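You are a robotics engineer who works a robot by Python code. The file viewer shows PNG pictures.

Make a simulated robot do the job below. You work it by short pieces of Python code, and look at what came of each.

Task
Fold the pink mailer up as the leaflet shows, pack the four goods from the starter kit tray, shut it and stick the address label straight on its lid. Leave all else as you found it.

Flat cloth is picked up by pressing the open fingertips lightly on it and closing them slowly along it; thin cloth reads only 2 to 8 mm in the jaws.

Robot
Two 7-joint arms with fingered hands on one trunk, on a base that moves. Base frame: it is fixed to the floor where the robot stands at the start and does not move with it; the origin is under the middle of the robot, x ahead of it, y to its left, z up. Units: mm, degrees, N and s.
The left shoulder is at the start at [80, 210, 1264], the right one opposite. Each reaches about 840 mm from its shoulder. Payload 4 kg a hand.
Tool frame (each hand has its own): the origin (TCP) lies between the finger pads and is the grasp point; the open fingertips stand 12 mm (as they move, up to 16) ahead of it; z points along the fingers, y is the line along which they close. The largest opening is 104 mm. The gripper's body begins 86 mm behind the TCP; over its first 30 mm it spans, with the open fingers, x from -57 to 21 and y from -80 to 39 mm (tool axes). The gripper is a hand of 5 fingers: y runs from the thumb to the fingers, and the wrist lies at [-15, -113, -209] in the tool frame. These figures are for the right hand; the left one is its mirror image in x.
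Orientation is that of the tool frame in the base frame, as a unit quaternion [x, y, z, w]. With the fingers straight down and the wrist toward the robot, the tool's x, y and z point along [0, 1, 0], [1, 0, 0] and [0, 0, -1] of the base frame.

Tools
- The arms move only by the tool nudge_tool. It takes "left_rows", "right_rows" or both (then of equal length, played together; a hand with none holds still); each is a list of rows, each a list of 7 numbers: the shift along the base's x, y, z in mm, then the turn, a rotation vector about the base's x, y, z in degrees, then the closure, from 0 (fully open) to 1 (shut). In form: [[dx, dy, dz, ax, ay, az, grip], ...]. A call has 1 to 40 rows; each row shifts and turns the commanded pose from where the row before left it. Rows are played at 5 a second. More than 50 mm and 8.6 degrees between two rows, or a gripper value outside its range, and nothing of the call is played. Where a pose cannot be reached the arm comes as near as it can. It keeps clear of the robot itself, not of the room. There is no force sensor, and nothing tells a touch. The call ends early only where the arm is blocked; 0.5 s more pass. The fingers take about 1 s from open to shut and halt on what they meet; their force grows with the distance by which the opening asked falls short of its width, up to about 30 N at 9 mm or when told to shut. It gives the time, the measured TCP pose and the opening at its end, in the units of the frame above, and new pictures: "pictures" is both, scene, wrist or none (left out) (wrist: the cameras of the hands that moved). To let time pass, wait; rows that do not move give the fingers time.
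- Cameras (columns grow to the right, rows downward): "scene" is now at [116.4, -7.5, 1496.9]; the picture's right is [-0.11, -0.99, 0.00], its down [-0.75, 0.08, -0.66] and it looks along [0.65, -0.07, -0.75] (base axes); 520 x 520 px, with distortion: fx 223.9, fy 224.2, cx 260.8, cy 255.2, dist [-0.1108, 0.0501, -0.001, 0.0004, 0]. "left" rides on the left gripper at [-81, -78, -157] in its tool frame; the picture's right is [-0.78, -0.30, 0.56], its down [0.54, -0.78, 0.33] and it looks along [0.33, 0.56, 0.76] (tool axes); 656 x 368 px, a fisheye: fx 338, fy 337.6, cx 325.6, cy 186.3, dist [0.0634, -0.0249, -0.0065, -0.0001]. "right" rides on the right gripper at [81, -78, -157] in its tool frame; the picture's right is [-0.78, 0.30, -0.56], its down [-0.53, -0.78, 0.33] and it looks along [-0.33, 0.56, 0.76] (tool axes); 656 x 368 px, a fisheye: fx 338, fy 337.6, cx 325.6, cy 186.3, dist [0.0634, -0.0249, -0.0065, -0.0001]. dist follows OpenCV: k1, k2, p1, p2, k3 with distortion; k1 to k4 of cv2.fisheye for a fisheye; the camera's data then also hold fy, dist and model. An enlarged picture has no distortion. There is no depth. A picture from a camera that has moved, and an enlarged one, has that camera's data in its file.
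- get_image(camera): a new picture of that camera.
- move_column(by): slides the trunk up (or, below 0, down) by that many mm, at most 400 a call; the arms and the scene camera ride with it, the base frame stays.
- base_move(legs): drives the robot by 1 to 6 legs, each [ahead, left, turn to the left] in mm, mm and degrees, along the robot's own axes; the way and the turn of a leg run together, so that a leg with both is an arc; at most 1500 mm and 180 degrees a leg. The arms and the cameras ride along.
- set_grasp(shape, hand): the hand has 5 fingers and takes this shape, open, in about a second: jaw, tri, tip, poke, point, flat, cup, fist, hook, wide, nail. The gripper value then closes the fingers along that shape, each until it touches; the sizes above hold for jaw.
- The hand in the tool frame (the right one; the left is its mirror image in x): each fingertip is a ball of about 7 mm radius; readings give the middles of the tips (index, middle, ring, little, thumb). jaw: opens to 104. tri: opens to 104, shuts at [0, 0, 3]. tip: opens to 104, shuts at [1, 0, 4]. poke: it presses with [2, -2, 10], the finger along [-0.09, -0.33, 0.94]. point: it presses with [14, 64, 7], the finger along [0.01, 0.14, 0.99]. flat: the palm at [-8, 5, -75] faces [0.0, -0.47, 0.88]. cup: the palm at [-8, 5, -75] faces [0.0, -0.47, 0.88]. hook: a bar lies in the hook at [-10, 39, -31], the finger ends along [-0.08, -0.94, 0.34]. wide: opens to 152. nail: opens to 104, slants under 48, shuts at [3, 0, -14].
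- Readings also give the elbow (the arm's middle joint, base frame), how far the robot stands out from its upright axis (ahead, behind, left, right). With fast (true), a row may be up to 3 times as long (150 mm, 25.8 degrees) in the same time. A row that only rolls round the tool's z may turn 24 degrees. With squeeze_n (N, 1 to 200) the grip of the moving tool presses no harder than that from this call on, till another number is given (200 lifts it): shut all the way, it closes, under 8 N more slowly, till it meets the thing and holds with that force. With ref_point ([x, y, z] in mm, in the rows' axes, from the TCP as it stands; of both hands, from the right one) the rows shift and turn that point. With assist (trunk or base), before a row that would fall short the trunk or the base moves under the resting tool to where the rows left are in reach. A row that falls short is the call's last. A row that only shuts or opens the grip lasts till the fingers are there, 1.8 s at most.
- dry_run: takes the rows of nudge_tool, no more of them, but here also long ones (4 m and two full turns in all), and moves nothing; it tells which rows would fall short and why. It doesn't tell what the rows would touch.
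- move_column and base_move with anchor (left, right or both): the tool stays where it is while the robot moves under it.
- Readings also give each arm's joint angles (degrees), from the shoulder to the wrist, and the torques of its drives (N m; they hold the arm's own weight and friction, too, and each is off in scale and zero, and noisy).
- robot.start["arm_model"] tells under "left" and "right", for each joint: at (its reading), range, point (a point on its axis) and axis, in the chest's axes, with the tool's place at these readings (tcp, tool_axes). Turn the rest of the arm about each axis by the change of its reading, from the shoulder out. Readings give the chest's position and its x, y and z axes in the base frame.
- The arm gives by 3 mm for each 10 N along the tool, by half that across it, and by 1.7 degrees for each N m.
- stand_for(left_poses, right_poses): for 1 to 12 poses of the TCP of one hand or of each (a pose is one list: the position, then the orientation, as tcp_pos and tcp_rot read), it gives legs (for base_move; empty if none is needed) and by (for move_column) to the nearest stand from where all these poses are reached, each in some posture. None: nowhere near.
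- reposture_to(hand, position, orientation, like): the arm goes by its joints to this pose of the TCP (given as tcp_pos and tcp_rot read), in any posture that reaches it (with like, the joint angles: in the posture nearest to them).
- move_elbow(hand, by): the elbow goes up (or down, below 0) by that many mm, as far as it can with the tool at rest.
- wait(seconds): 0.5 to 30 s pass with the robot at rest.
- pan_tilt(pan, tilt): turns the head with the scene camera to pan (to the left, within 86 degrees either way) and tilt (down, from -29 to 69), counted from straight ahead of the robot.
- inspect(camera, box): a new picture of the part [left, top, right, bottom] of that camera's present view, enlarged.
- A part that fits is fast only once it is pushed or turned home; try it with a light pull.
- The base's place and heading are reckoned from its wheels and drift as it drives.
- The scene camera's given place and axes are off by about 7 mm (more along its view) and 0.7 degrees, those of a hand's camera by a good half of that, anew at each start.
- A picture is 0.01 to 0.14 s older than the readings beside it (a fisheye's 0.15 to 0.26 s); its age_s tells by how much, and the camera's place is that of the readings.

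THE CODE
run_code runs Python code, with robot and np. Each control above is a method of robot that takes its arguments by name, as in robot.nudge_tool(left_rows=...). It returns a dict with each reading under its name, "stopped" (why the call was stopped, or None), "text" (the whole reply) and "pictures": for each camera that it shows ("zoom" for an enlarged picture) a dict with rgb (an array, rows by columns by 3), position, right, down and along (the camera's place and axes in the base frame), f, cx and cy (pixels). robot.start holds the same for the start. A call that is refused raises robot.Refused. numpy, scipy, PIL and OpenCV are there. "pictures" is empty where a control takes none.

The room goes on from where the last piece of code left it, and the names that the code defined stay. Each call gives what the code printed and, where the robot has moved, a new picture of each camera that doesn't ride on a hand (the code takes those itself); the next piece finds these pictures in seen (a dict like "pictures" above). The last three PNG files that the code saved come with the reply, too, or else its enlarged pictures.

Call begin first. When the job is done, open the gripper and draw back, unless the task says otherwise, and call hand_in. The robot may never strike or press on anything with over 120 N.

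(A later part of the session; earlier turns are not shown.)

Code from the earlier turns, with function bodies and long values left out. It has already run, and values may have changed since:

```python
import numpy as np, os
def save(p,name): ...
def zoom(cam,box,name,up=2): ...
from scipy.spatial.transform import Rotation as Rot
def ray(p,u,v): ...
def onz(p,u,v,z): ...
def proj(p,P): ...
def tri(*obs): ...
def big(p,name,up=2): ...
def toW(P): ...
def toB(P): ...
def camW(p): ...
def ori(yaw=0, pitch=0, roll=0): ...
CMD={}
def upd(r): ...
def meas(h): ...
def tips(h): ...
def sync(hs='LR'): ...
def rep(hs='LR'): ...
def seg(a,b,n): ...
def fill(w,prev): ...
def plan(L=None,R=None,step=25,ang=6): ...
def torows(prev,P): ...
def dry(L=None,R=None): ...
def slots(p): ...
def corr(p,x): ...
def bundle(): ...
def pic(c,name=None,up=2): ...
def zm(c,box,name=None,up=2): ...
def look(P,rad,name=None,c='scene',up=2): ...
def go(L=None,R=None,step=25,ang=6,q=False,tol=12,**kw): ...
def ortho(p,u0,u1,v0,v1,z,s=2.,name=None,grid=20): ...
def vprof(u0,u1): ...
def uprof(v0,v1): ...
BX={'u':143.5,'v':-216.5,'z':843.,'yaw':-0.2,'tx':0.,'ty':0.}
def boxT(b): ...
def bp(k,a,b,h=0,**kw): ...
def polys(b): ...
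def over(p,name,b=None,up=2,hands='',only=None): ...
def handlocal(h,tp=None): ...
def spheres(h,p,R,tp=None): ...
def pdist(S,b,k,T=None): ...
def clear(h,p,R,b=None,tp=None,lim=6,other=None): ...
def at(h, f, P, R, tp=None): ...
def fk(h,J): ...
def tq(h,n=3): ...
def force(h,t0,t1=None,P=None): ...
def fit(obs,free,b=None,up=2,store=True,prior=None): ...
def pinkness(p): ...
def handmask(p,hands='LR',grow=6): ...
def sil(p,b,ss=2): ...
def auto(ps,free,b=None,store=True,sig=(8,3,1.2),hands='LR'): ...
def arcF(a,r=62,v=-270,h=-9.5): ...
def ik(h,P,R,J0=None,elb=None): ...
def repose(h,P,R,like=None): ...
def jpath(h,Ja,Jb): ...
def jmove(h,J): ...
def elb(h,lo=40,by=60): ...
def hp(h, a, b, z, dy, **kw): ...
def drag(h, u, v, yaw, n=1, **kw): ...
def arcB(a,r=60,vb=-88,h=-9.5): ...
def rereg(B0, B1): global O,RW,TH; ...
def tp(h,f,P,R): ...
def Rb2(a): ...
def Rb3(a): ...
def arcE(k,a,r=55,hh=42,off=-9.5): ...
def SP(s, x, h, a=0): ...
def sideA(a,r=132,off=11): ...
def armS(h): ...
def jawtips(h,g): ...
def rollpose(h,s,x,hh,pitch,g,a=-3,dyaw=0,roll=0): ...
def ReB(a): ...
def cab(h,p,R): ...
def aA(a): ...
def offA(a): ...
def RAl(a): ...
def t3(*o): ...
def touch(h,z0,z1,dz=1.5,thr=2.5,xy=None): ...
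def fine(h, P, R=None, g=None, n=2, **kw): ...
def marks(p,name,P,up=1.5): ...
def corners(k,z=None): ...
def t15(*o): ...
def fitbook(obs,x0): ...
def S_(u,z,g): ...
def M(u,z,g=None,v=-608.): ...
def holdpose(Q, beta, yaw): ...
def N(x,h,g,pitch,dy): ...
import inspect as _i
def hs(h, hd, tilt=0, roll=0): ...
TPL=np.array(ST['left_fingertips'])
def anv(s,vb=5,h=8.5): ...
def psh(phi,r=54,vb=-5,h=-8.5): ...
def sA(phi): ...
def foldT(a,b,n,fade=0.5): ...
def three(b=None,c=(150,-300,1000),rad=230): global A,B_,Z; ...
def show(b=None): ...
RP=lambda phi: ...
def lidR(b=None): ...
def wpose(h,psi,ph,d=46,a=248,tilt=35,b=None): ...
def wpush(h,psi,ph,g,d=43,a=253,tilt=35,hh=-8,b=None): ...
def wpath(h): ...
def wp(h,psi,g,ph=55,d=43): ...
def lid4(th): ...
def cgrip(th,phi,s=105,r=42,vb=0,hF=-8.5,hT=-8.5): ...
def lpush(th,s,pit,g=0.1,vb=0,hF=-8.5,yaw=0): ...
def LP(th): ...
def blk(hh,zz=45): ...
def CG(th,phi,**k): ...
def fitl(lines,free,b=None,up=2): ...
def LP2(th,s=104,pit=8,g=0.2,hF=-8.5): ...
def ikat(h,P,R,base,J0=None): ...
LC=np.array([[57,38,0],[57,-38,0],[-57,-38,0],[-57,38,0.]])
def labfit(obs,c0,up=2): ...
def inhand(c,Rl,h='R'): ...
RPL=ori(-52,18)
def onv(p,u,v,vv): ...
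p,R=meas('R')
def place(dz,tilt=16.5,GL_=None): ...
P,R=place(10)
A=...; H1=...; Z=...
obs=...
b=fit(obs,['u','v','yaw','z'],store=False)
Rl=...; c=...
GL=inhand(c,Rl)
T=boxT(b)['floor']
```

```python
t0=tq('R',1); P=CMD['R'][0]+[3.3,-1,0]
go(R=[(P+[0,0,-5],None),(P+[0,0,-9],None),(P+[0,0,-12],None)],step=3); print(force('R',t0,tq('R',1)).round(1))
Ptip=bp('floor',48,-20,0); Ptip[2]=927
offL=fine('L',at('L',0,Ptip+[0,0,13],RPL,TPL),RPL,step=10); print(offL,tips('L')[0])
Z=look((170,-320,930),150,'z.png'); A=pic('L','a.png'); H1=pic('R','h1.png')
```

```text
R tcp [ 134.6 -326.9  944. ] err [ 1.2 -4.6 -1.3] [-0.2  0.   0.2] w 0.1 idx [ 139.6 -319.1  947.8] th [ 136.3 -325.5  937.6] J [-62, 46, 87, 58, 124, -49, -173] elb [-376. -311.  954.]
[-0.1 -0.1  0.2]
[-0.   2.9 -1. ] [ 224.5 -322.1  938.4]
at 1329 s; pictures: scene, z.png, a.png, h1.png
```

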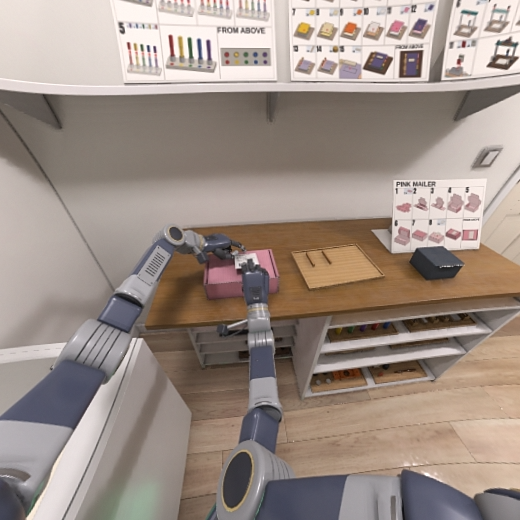

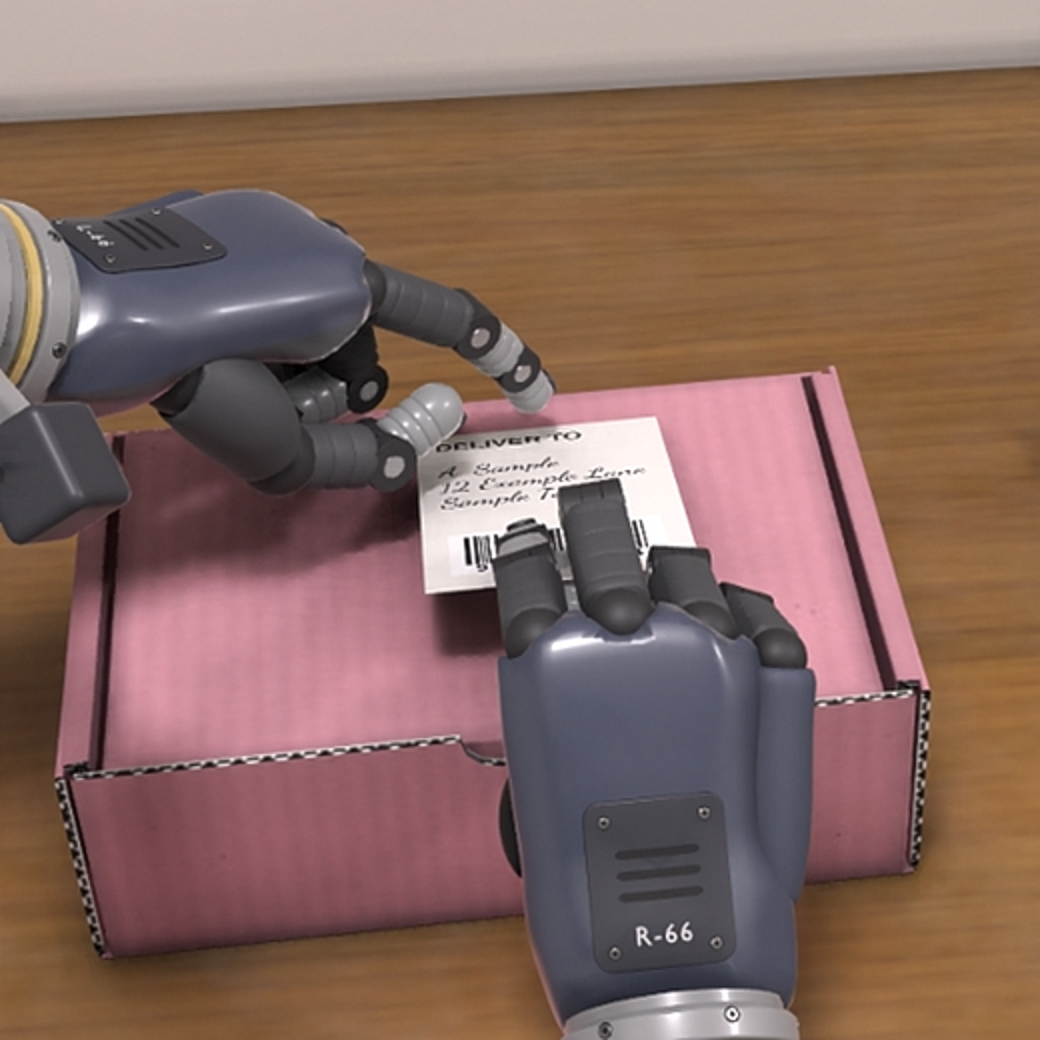

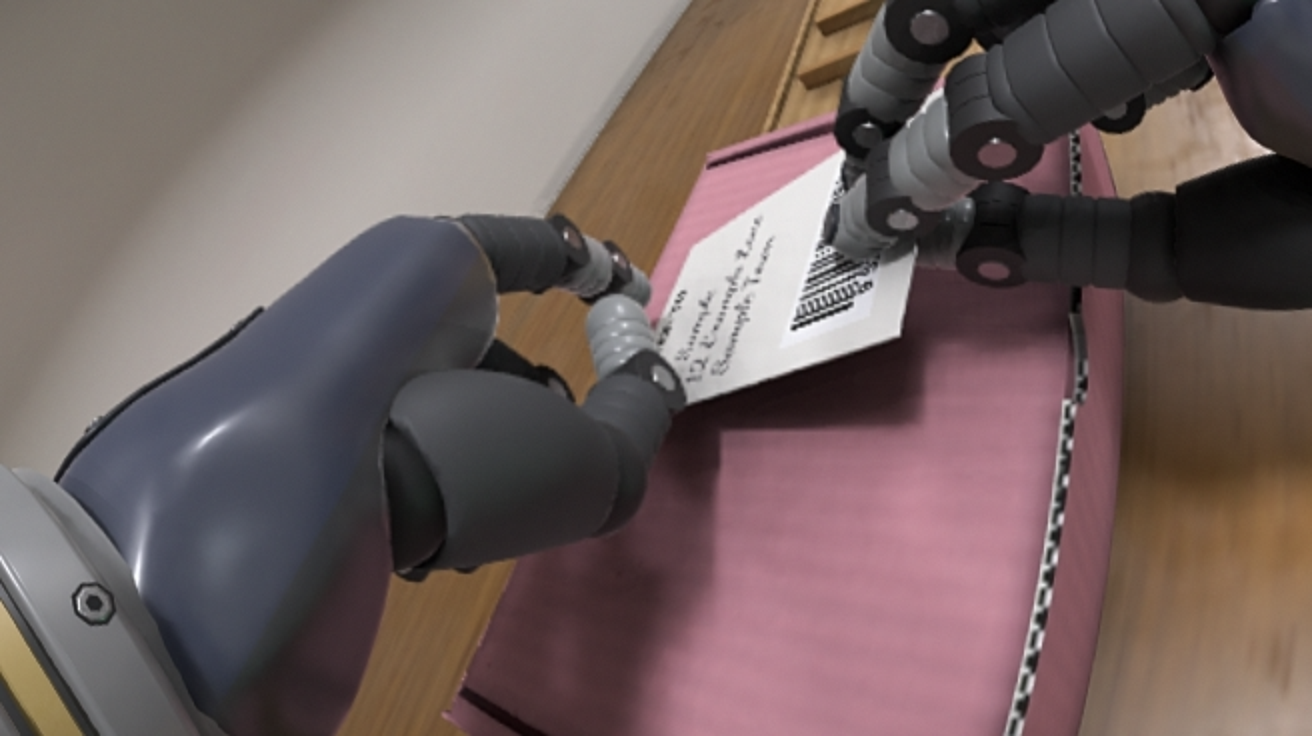

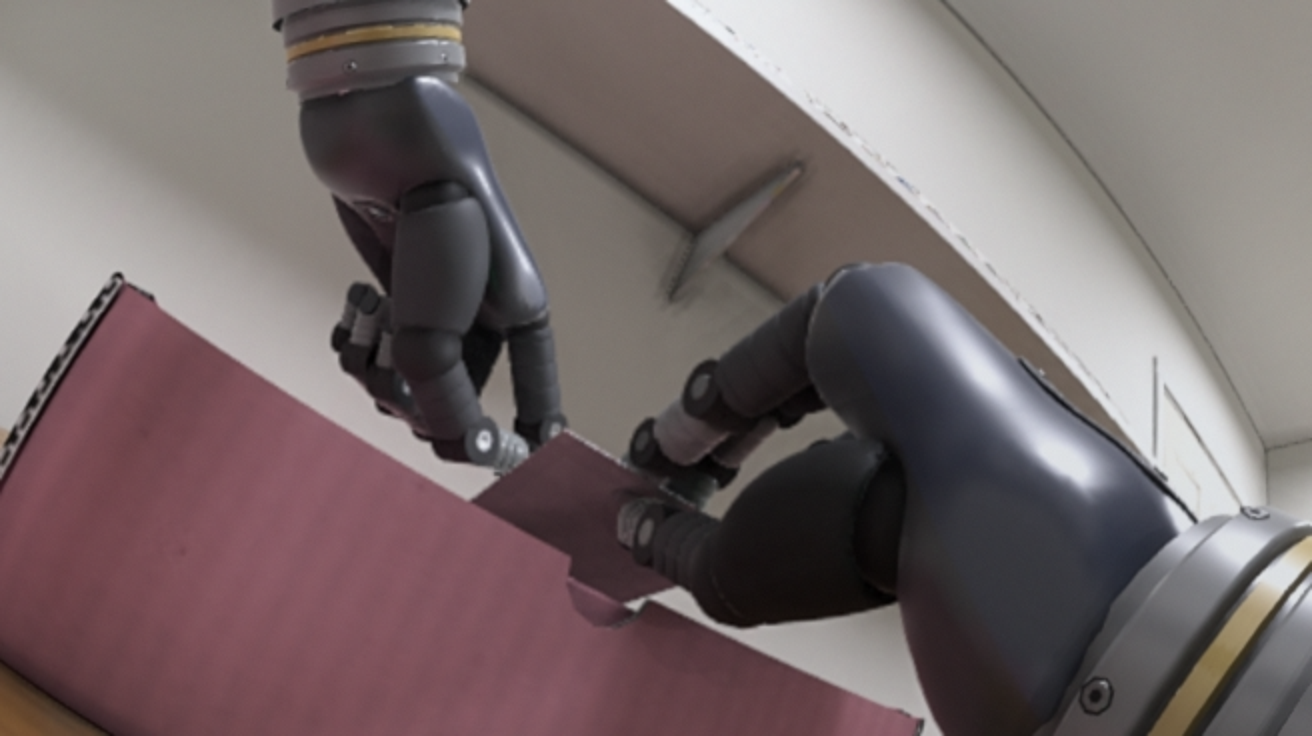

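```python
print('thumb joint',t3((Z,395,467),(H1,485,441),(A,661,377)))
c,Rl=labfit([(H1,3,566,431),(Z,1,656,417),(Z,3,426,593),(A,1,693,247),(A,3,900,337)],meas('R')[0]+[45,0,-10])
T=boxT(b)['floor']; print(((c+LC@Rl.T-T[:3,3])@T[:3,:3]).round(1), ((tips('L')[0]-T[:3,3])@T[:3,:3]).round(1))
RP2=ori(-52,8); print(ik('L',at('L',0,Ptip,RP2,TPL),RP2)); dry(L=[(at('L',0,Ptip+[0,0,13],RP2,TPL),RP2),(at('L',0,Ptip-[0,0,5],RP2,TPL),RP2)])
```

```text
thumb joint (array([ 178.3, -281.7,  949.2]), [0.5, 0.3, 0.7])
label [ 178.9 -325.7  932.5  -56.8   42.8  -14.7] res mm 0.7
[[ 27.9  -6.7  28.3]
 [ 57.8 -58.7  75. ]
 [-22.5 -35.3 152.4]
 [-52.4  16.7 105.8]] [ 48.4 -18.6  96.2]
(array([  4.7,  76.9, -47.6,  23.4,  76.7, -58.7, -46. ]), 0.005421497068887217)
DRY: every row is in reach
at 1329 s; pictures: scene
```

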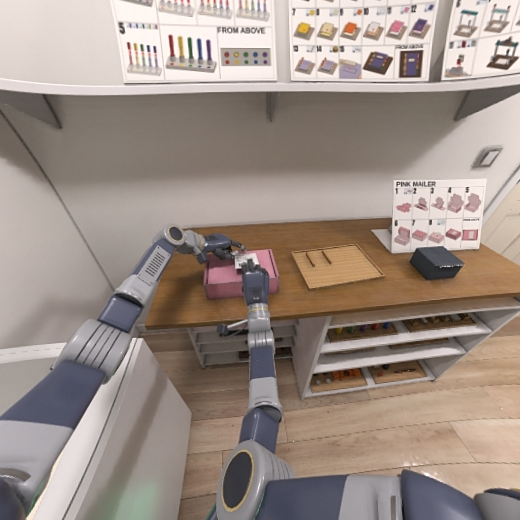

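```python
RP2=ori(-58,8); print(ik('L',at('L',0,Ptip,RP2,TPL),RP2))
if dry(L=[(at('L',0,Ptip+[0,0,13],RP2,TPL),RP2),(at('L',0,Ptip-[0,0,6],RP2,TPL),RP2)]):
    offL=fine('L',at('L',0,Ptip+[0,0,10],RP2,TPL),RP2,step=6,ang=3); print(offL,tips('L')[0])
    P=CMD['L'][0]+[0,0,-2]; go(L=(P.copy(),None),q=True); t0=tq('L',2)
    for i in range(8):
        P=P+[0,0,-2]; go(L=(P.copy(),None),q=True); F=force('L',t0,tq('L',1),P=tips('L')[0]); print(tips('L')[0].round(1),F.round(1))
        if F[2]>3 or tips('L')[0][2]<922.5: break
    Z=look((170,-320,930),150,'z.png'); A=pic('L','a.png'); H1=pic('R','h1.png')
```

```text
(array([ -0.4,  83.5, -59. ,   5.8,  97.6, -60.8, -62.7]), 0.3083195368263007)
DRY: every row is in reach
[ 0.6  2.3 -1.3] [ 223.3 -322.   935.4]
[ 223.5 -320.9  930.6] [-0.2  0.4  0. ]
[ 224.9 -321.   929.9] [ 0.3  0.  -0.5]
[ 224.7 -320.9  927.6] [ 0.   0.2 -0.3]
[ 223.7 -322.4  927.2] [ 0.2 -0.2 -0.3]
[ 223.5 -323.1  923.2] [0.4 0.3 1.8]
[ 224.2 -323.7  923.5] [0.2 0.6 3.1]
at 1342 s; pictures: scene, z.png, a.png, h1.png
```

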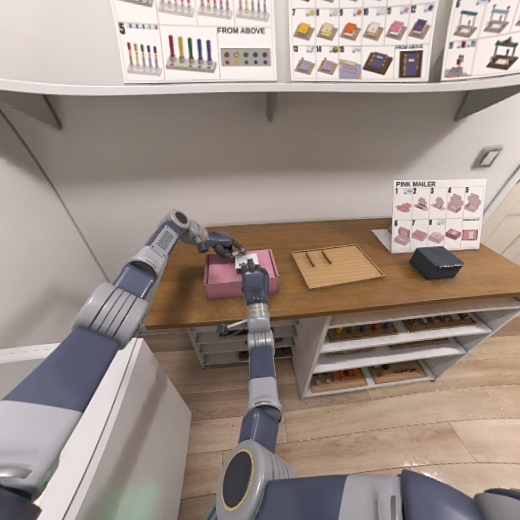

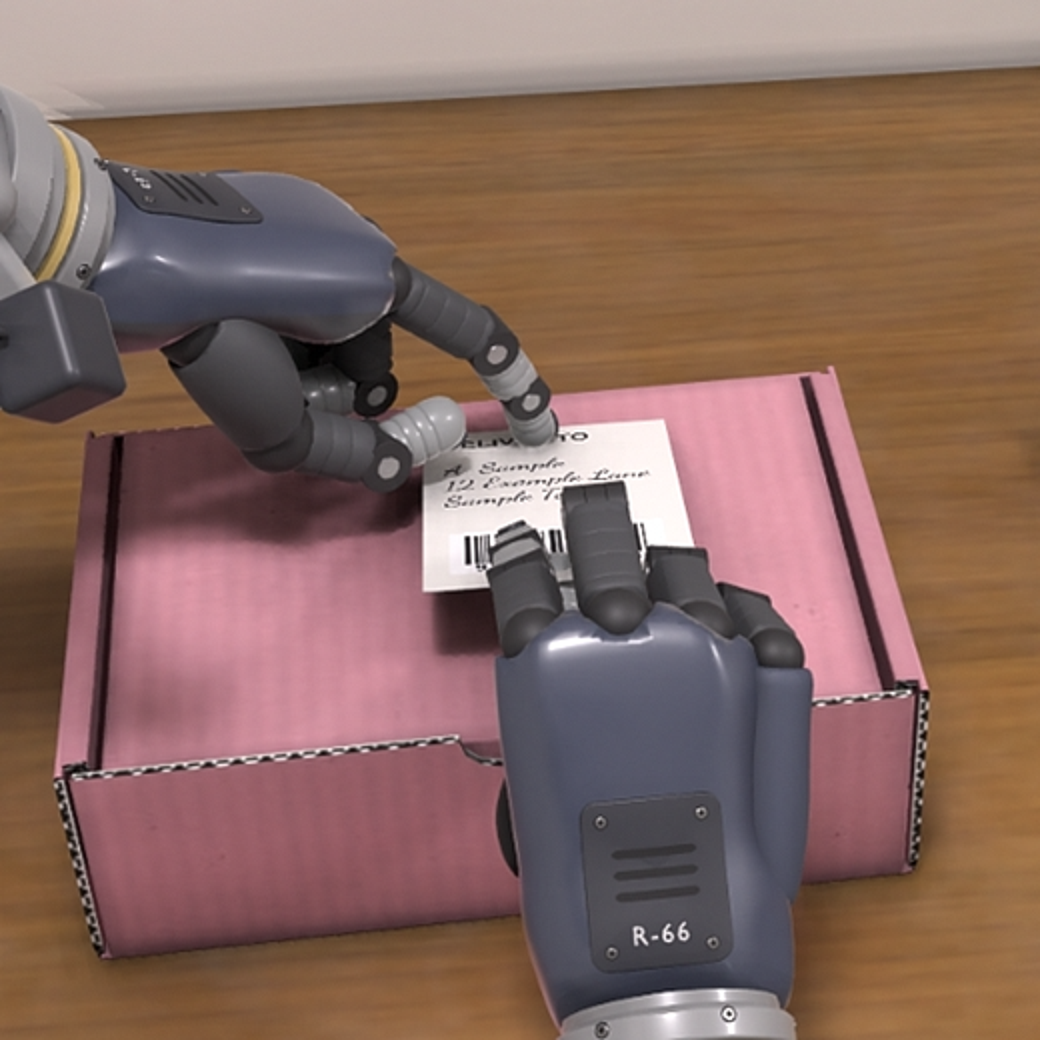

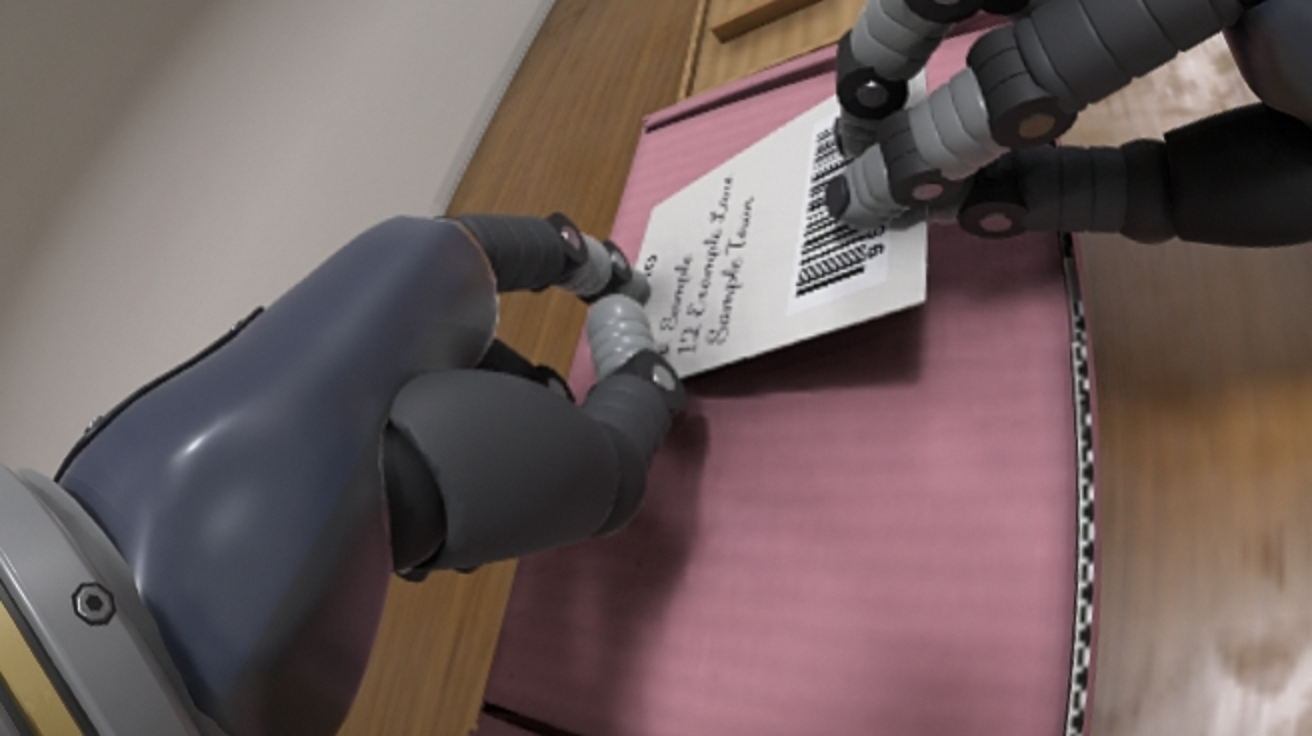

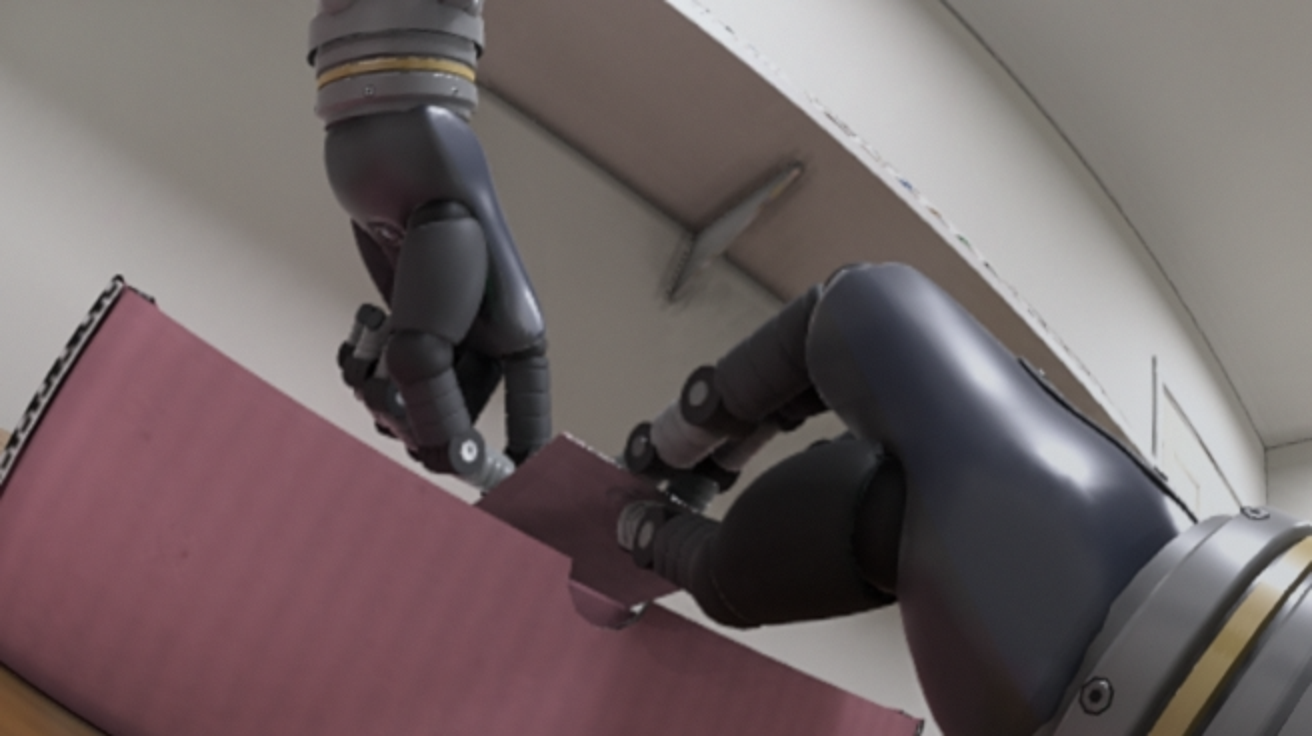

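```python
rep()
print(CMD['left'][0],CMD['left'][2],CMD['right'][0],CMD['right'][2])
print(BX)
import inspect as _i
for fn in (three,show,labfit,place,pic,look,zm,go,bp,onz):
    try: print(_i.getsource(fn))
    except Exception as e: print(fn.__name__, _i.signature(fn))
```

```text
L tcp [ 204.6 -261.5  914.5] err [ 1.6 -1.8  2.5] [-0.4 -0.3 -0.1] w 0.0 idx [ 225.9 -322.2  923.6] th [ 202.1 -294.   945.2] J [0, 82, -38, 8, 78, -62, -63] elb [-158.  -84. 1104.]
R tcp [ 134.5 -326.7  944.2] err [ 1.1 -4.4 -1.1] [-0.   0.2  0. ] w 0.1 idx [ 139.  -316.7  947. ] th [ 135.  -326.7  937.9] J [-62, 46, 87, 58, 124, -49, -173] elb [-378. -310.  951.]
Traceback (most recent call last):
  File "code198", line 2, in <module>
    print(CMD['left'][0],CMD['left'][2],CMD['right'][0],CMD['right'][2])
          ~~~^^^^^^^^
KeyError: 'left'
at 1342 s; pictures: none, as the robot has not moved
```

```python
Z=look((178,-322,917),130,'z.png'); A=pic('L','a.png'); B_=pic('R','b.png')
```

```text
at 1343 s; pictures: scene, z.png, a.png, b.png
```

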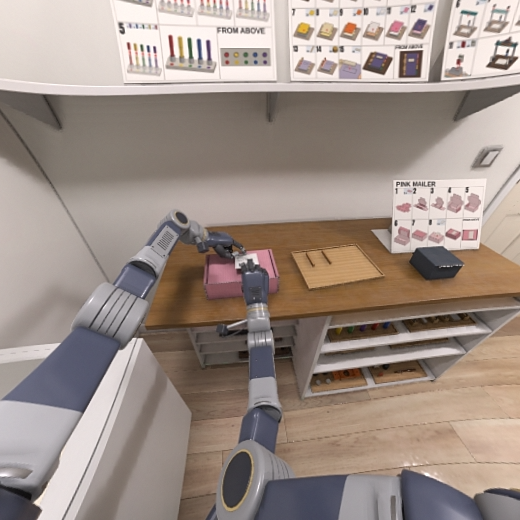

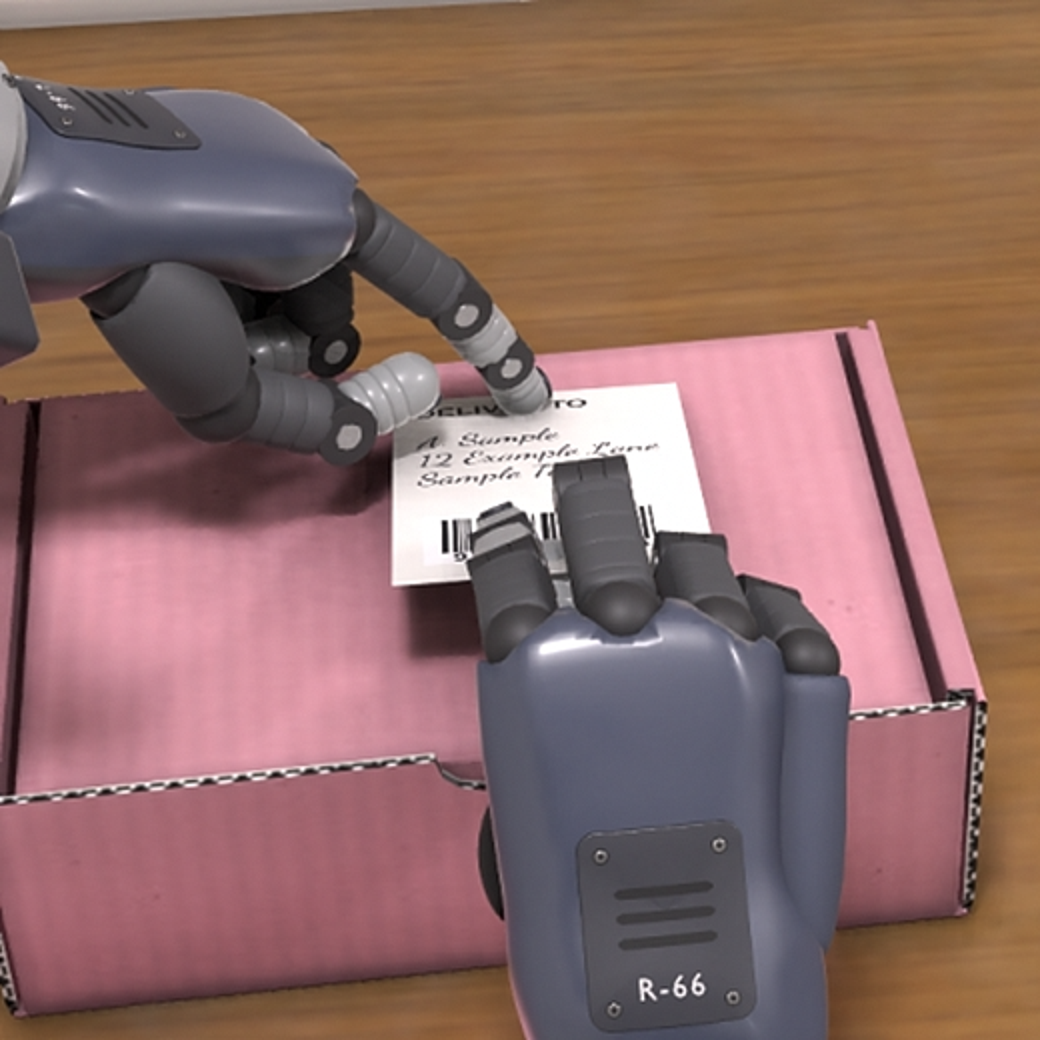

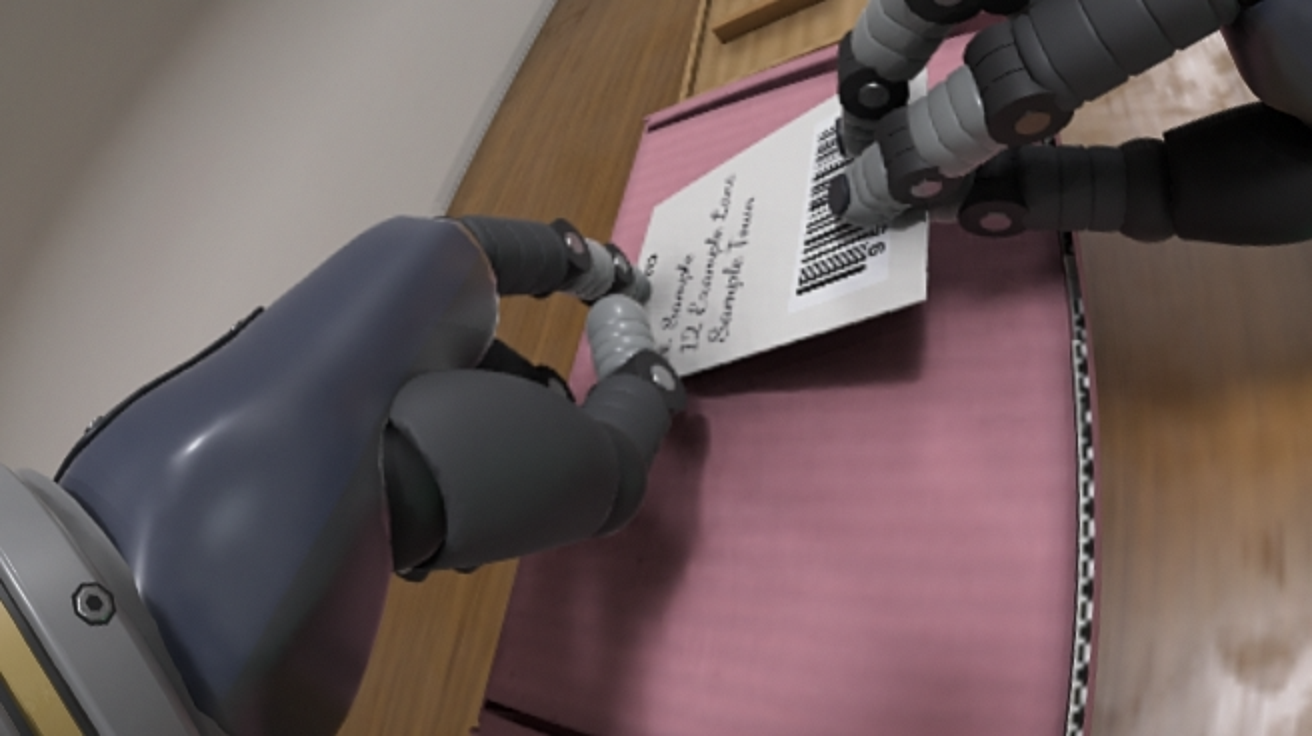

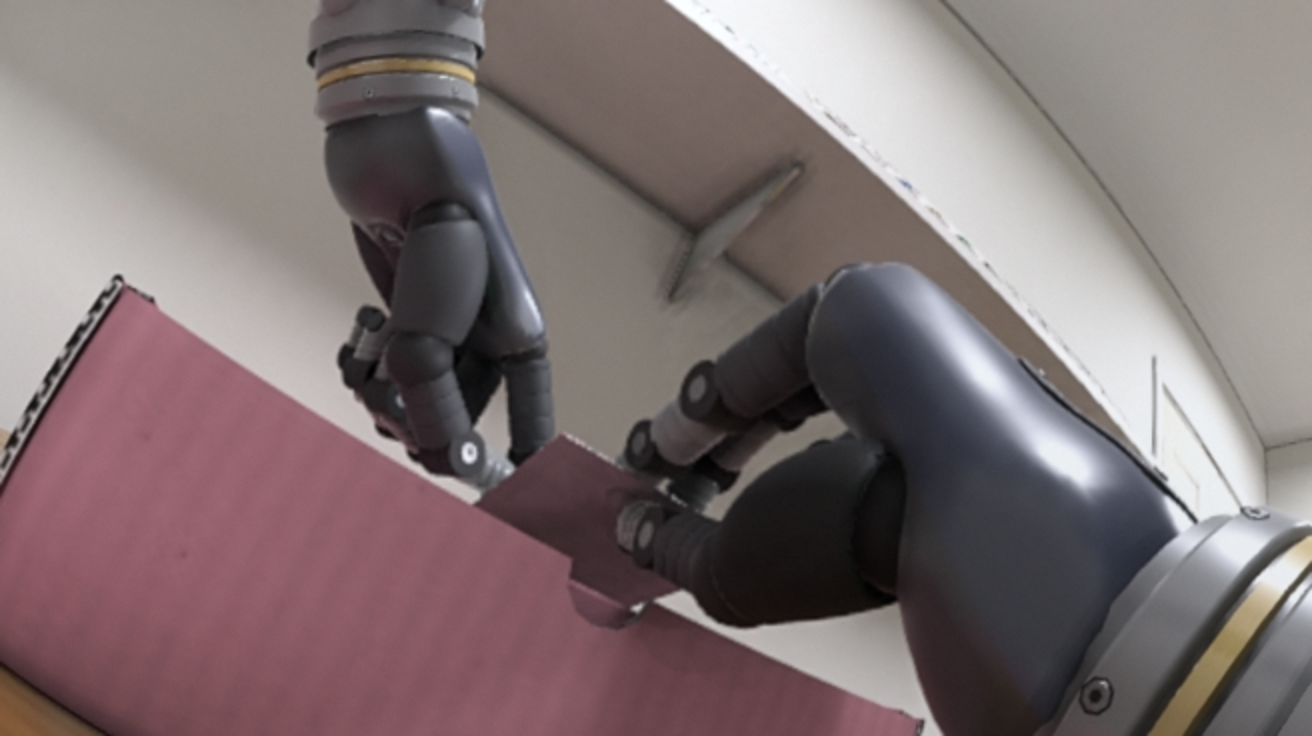

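```python
def inbox(P):
    T=boxT(BX)['floor']; return (np.linalg.inv(T)@np.r_[P,1])[:3]
c,Rl=labfit([(Z,1,676,383),(Z,3,391,585),(A,1,653,208),(A,3,926,301),(A,2,925,70),(B_,3,565,433)],(178,-325,932))
for i in range(4): print(i,inbox(c+Rl@LC[i]).round(1))
# box edges in Z
for nm,(u,v) in dict(frontL=(2,801),frontM=(435,759),frontR=(975,703),backR=(872,325),backL=(30,400),slotRb=(843,334),slotRf=(940,698),slotLb=(33,403),slotLf=(8,790)).items():
    print(nm,inbox(onz(Z,u/2-.5,v/2-.5,917)).round(1))
print('lab',inbox(onz(Z,676/2-.5,383/2-.5,917.5)).round(1),inbox(onz(Z,560/2-.5,390/2-.5,917.5)).round(1))
```

```text
label [ 179.6 -327.1  931.     4.8   12.5    0.1] res mm 2.2
0 [60.8 13.9 78.8]
1 [ 57.5 -61.8  72.7]
2 [-53.8 -58.9  97.2]
3 [-50.5  16.8 103.4]
frontL [-77.8 109.9  74. ]
frontM [-78.   11.3  74. ]
frontR [ -77.  -116.4   74. ]
backR [  74.8 -118.4   74. ]
backL [ 72.9 110.4  74. ]
slotRb [  71.8 -109.8   74. ]
slotRf [ -74.2 -108.5   74. ]
slotLb [ 71.4 109.6  74. ]
slotLf [-74.4 108.8  74. ]
lab [ 55.6 -61.5  74.5] [ 56.9 -30.3  74.5]
at 1343 s; pictures: none, as the robot has not moved
```

```python
go(L=(CMD['L'][0]+[0,3,0],None),step=1.5)
Z=look((178,-322,917),130,'z.png'); A=pic('L','a.png')
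```

```text
L tcp [ 205.3 -259.9  914.4] err [ 2.2 -3.1  2.4] [-0.3 -0.2 -0.2] w 0.1 idx [ 226.1 -320.1  923.6] th [ 202.7 -292.4  945.1] J [0, 82, -38, 8, 77, -62, -63] elb [-156.  -84. 1104.]
at 1344 s; pictures: scene, z.png, a.png
```

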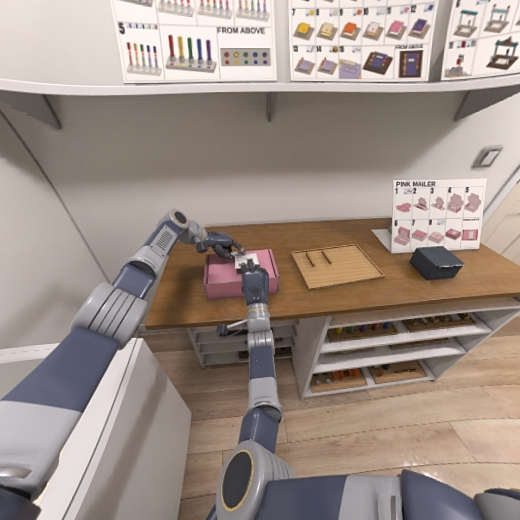

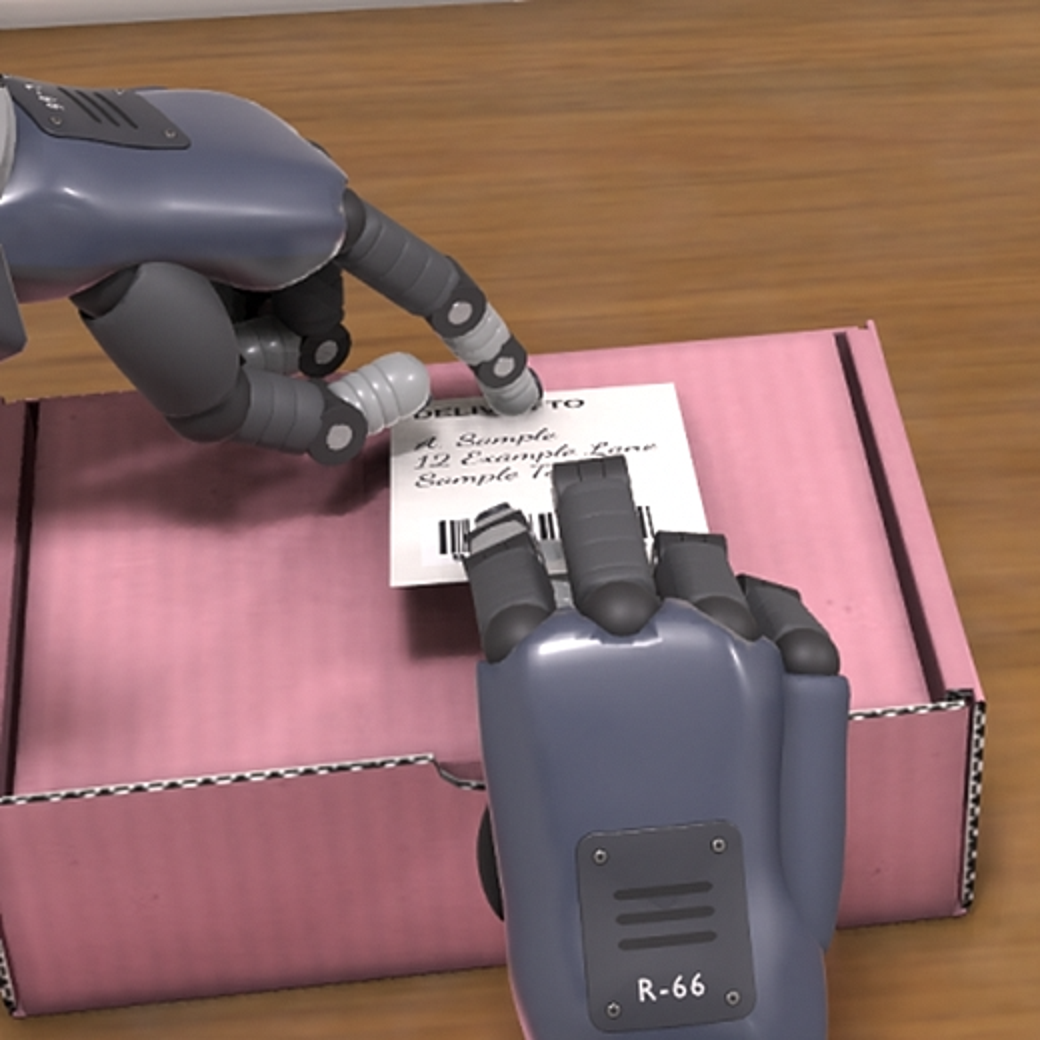

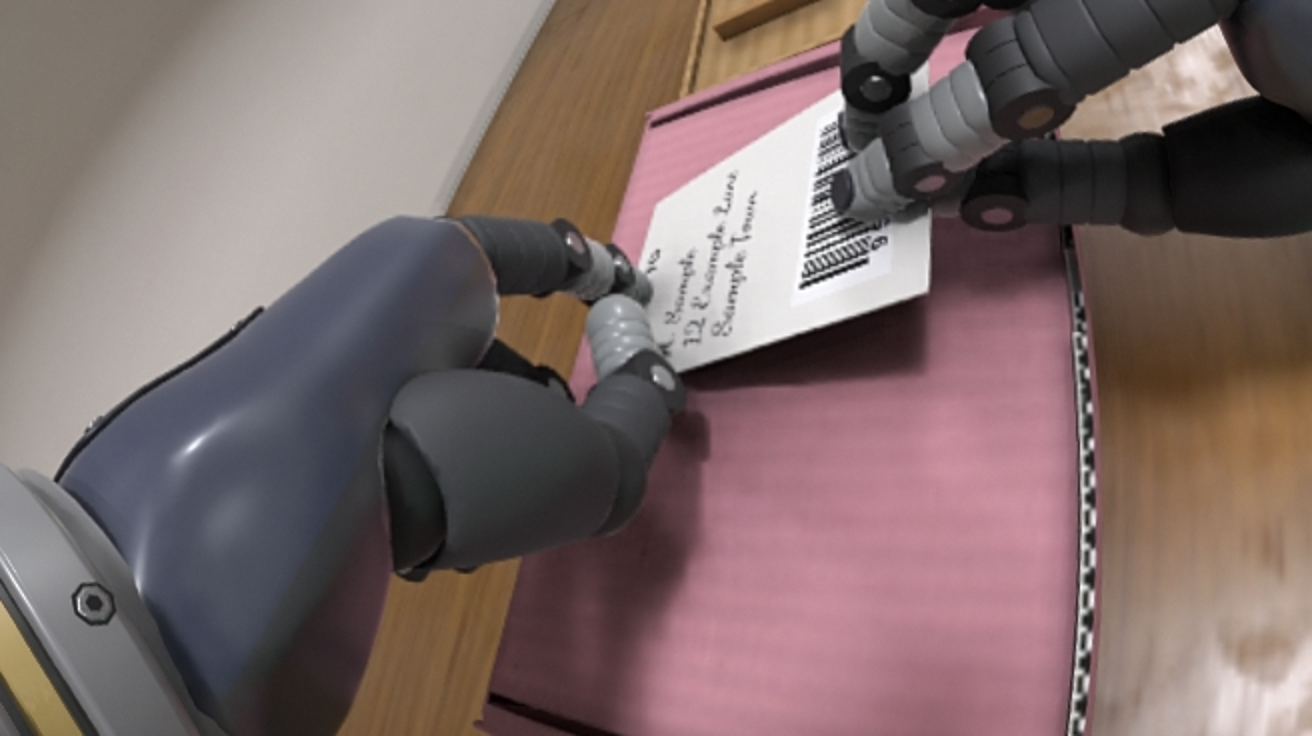

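```python
go(R=(CMD['R'][0]+[0,-3,0],None),step=1.5)
Z=look((178,-322,917),130,'z.png'); A=pic('L','a.png')
```

```text
R tcp [ 134.  -329.3  945.6] err [ 0.6 -4.   0.3] [-0.1  0.   0.1] w 0.1 idx [ 138.1 -317.2  948.4] th [ 135.6 -327.9  938.5] J [-62, 46, 87, 59, 124, -49, -172] elb [-378. -315.  953.]
at 1345 s; pictures: scene, z.png, a.png
```

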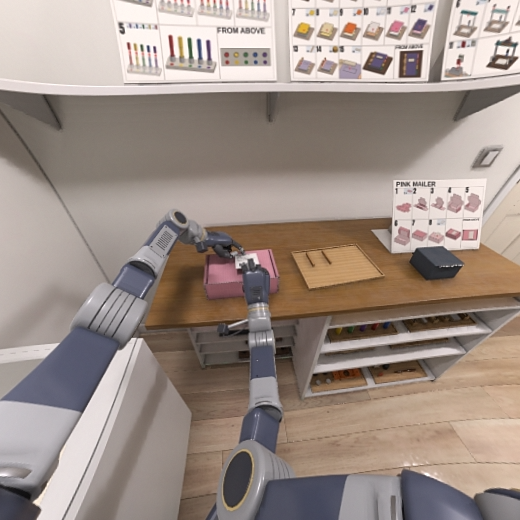

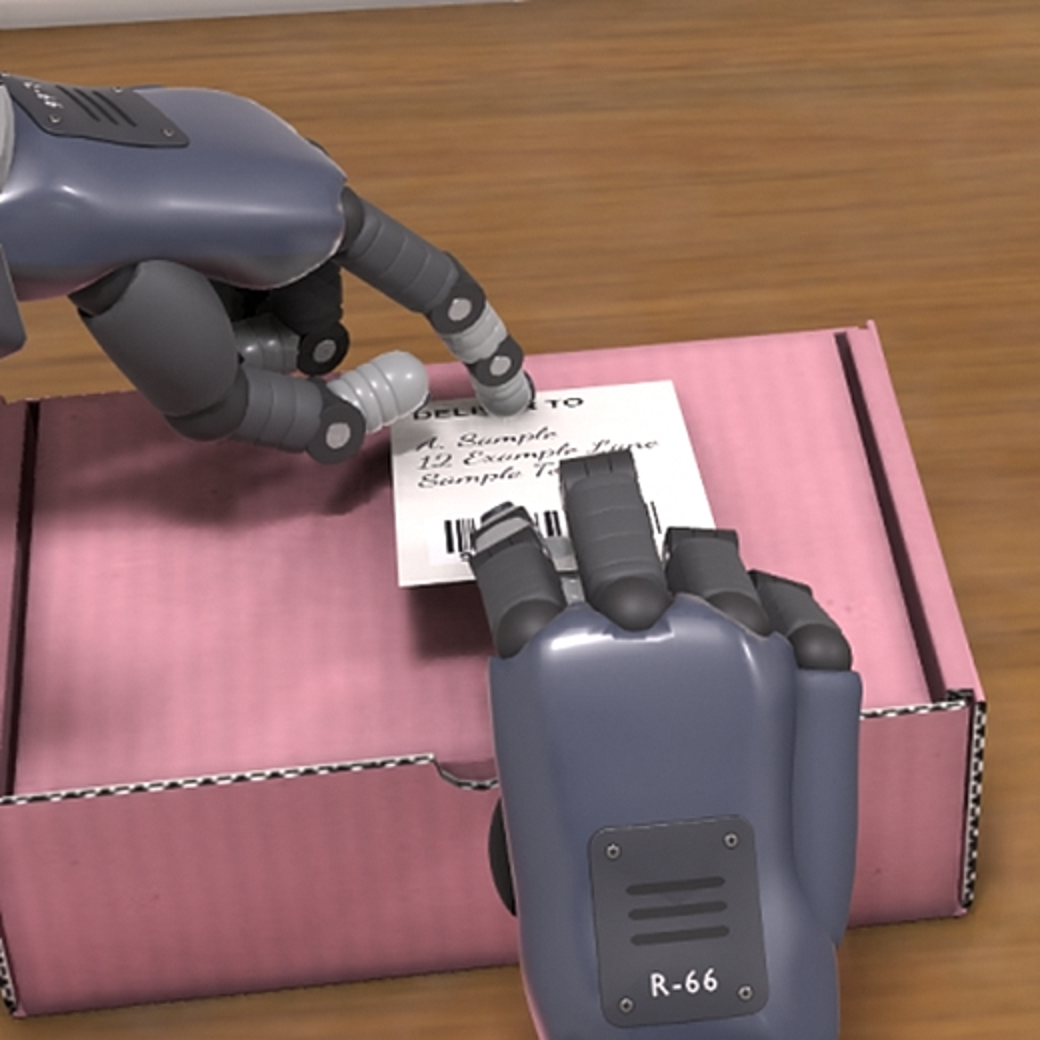

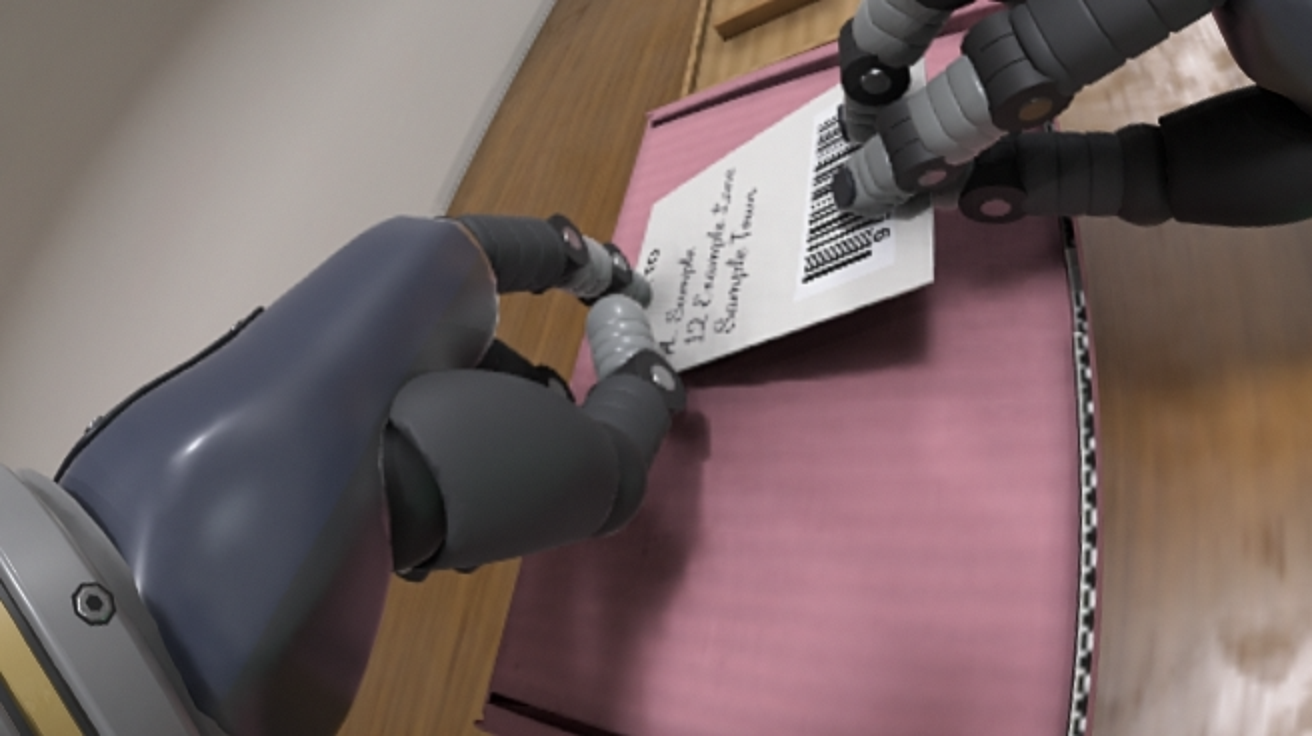

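```python
c,Rl=labfit([(Z,1,672,380),(Z,3,399,587),(A,1,652,204),(A,3,933,283),(A,2,922,58)],(178,-325,932))
for i in range(4): print(i,inbox(c+Rl@LC[i]).round(1))
print('lab',inbox(onz(Z,672/2-.5,380/2-.5,917.5)).round(1),inbox(onz(Z,540/2-.5,390/2-.5,917.5)).round(1))
print(tips('R').round(1),tips('L')[0].round(1))
```

```text
label [ 181.1 -327.6  930.6    3.4   13.     1.5] res mm 2.0
0 [61.1 14.8 77. ]
1 [ 60.  -61.1  72.5]
2 [-51.1 -60.9  98.2]
3 [-50.   14.9 102.6]
lab [ 57.  -60.9  74.5] [ 57.6 -25.3  74.5]
[[ 138.1 -317.2  948.3]
 [ 139.  -337.9  948.8]
 [  68.4 -355.9  950.8]
 [  64.  -369.2  949.3]
 [ 135.6 -327.9  938.4]] [ 224.9 -318.8  923.9]
at 1345 s; pictures: none, as the robot has not moved
```

```python
P0=CMD['R'][0].copy()
go(R=[(P0+[0,0,1.5],None,0.95),(P0+[0,0,3],None,0.9),(P0+[0,0,3],None,0.9)],step=3)
Z=look((178,-322,917),130,'z.png'); A=pic('L','a.png')
```

```text
R tcp [ 132.6 -327.6  948.7] err [-0.8 -2.4  0.4] [-0.1  0.2  0.2] w 11.2 idx [ 138.  -316.3  960.8] th [ 134.  -327.6  932.1] J [-62, 46, 87, 59, 124, -48, -172] elb [-379. -308.  950.]
at 1347 s; pictures: scene, z.png, a.png
```

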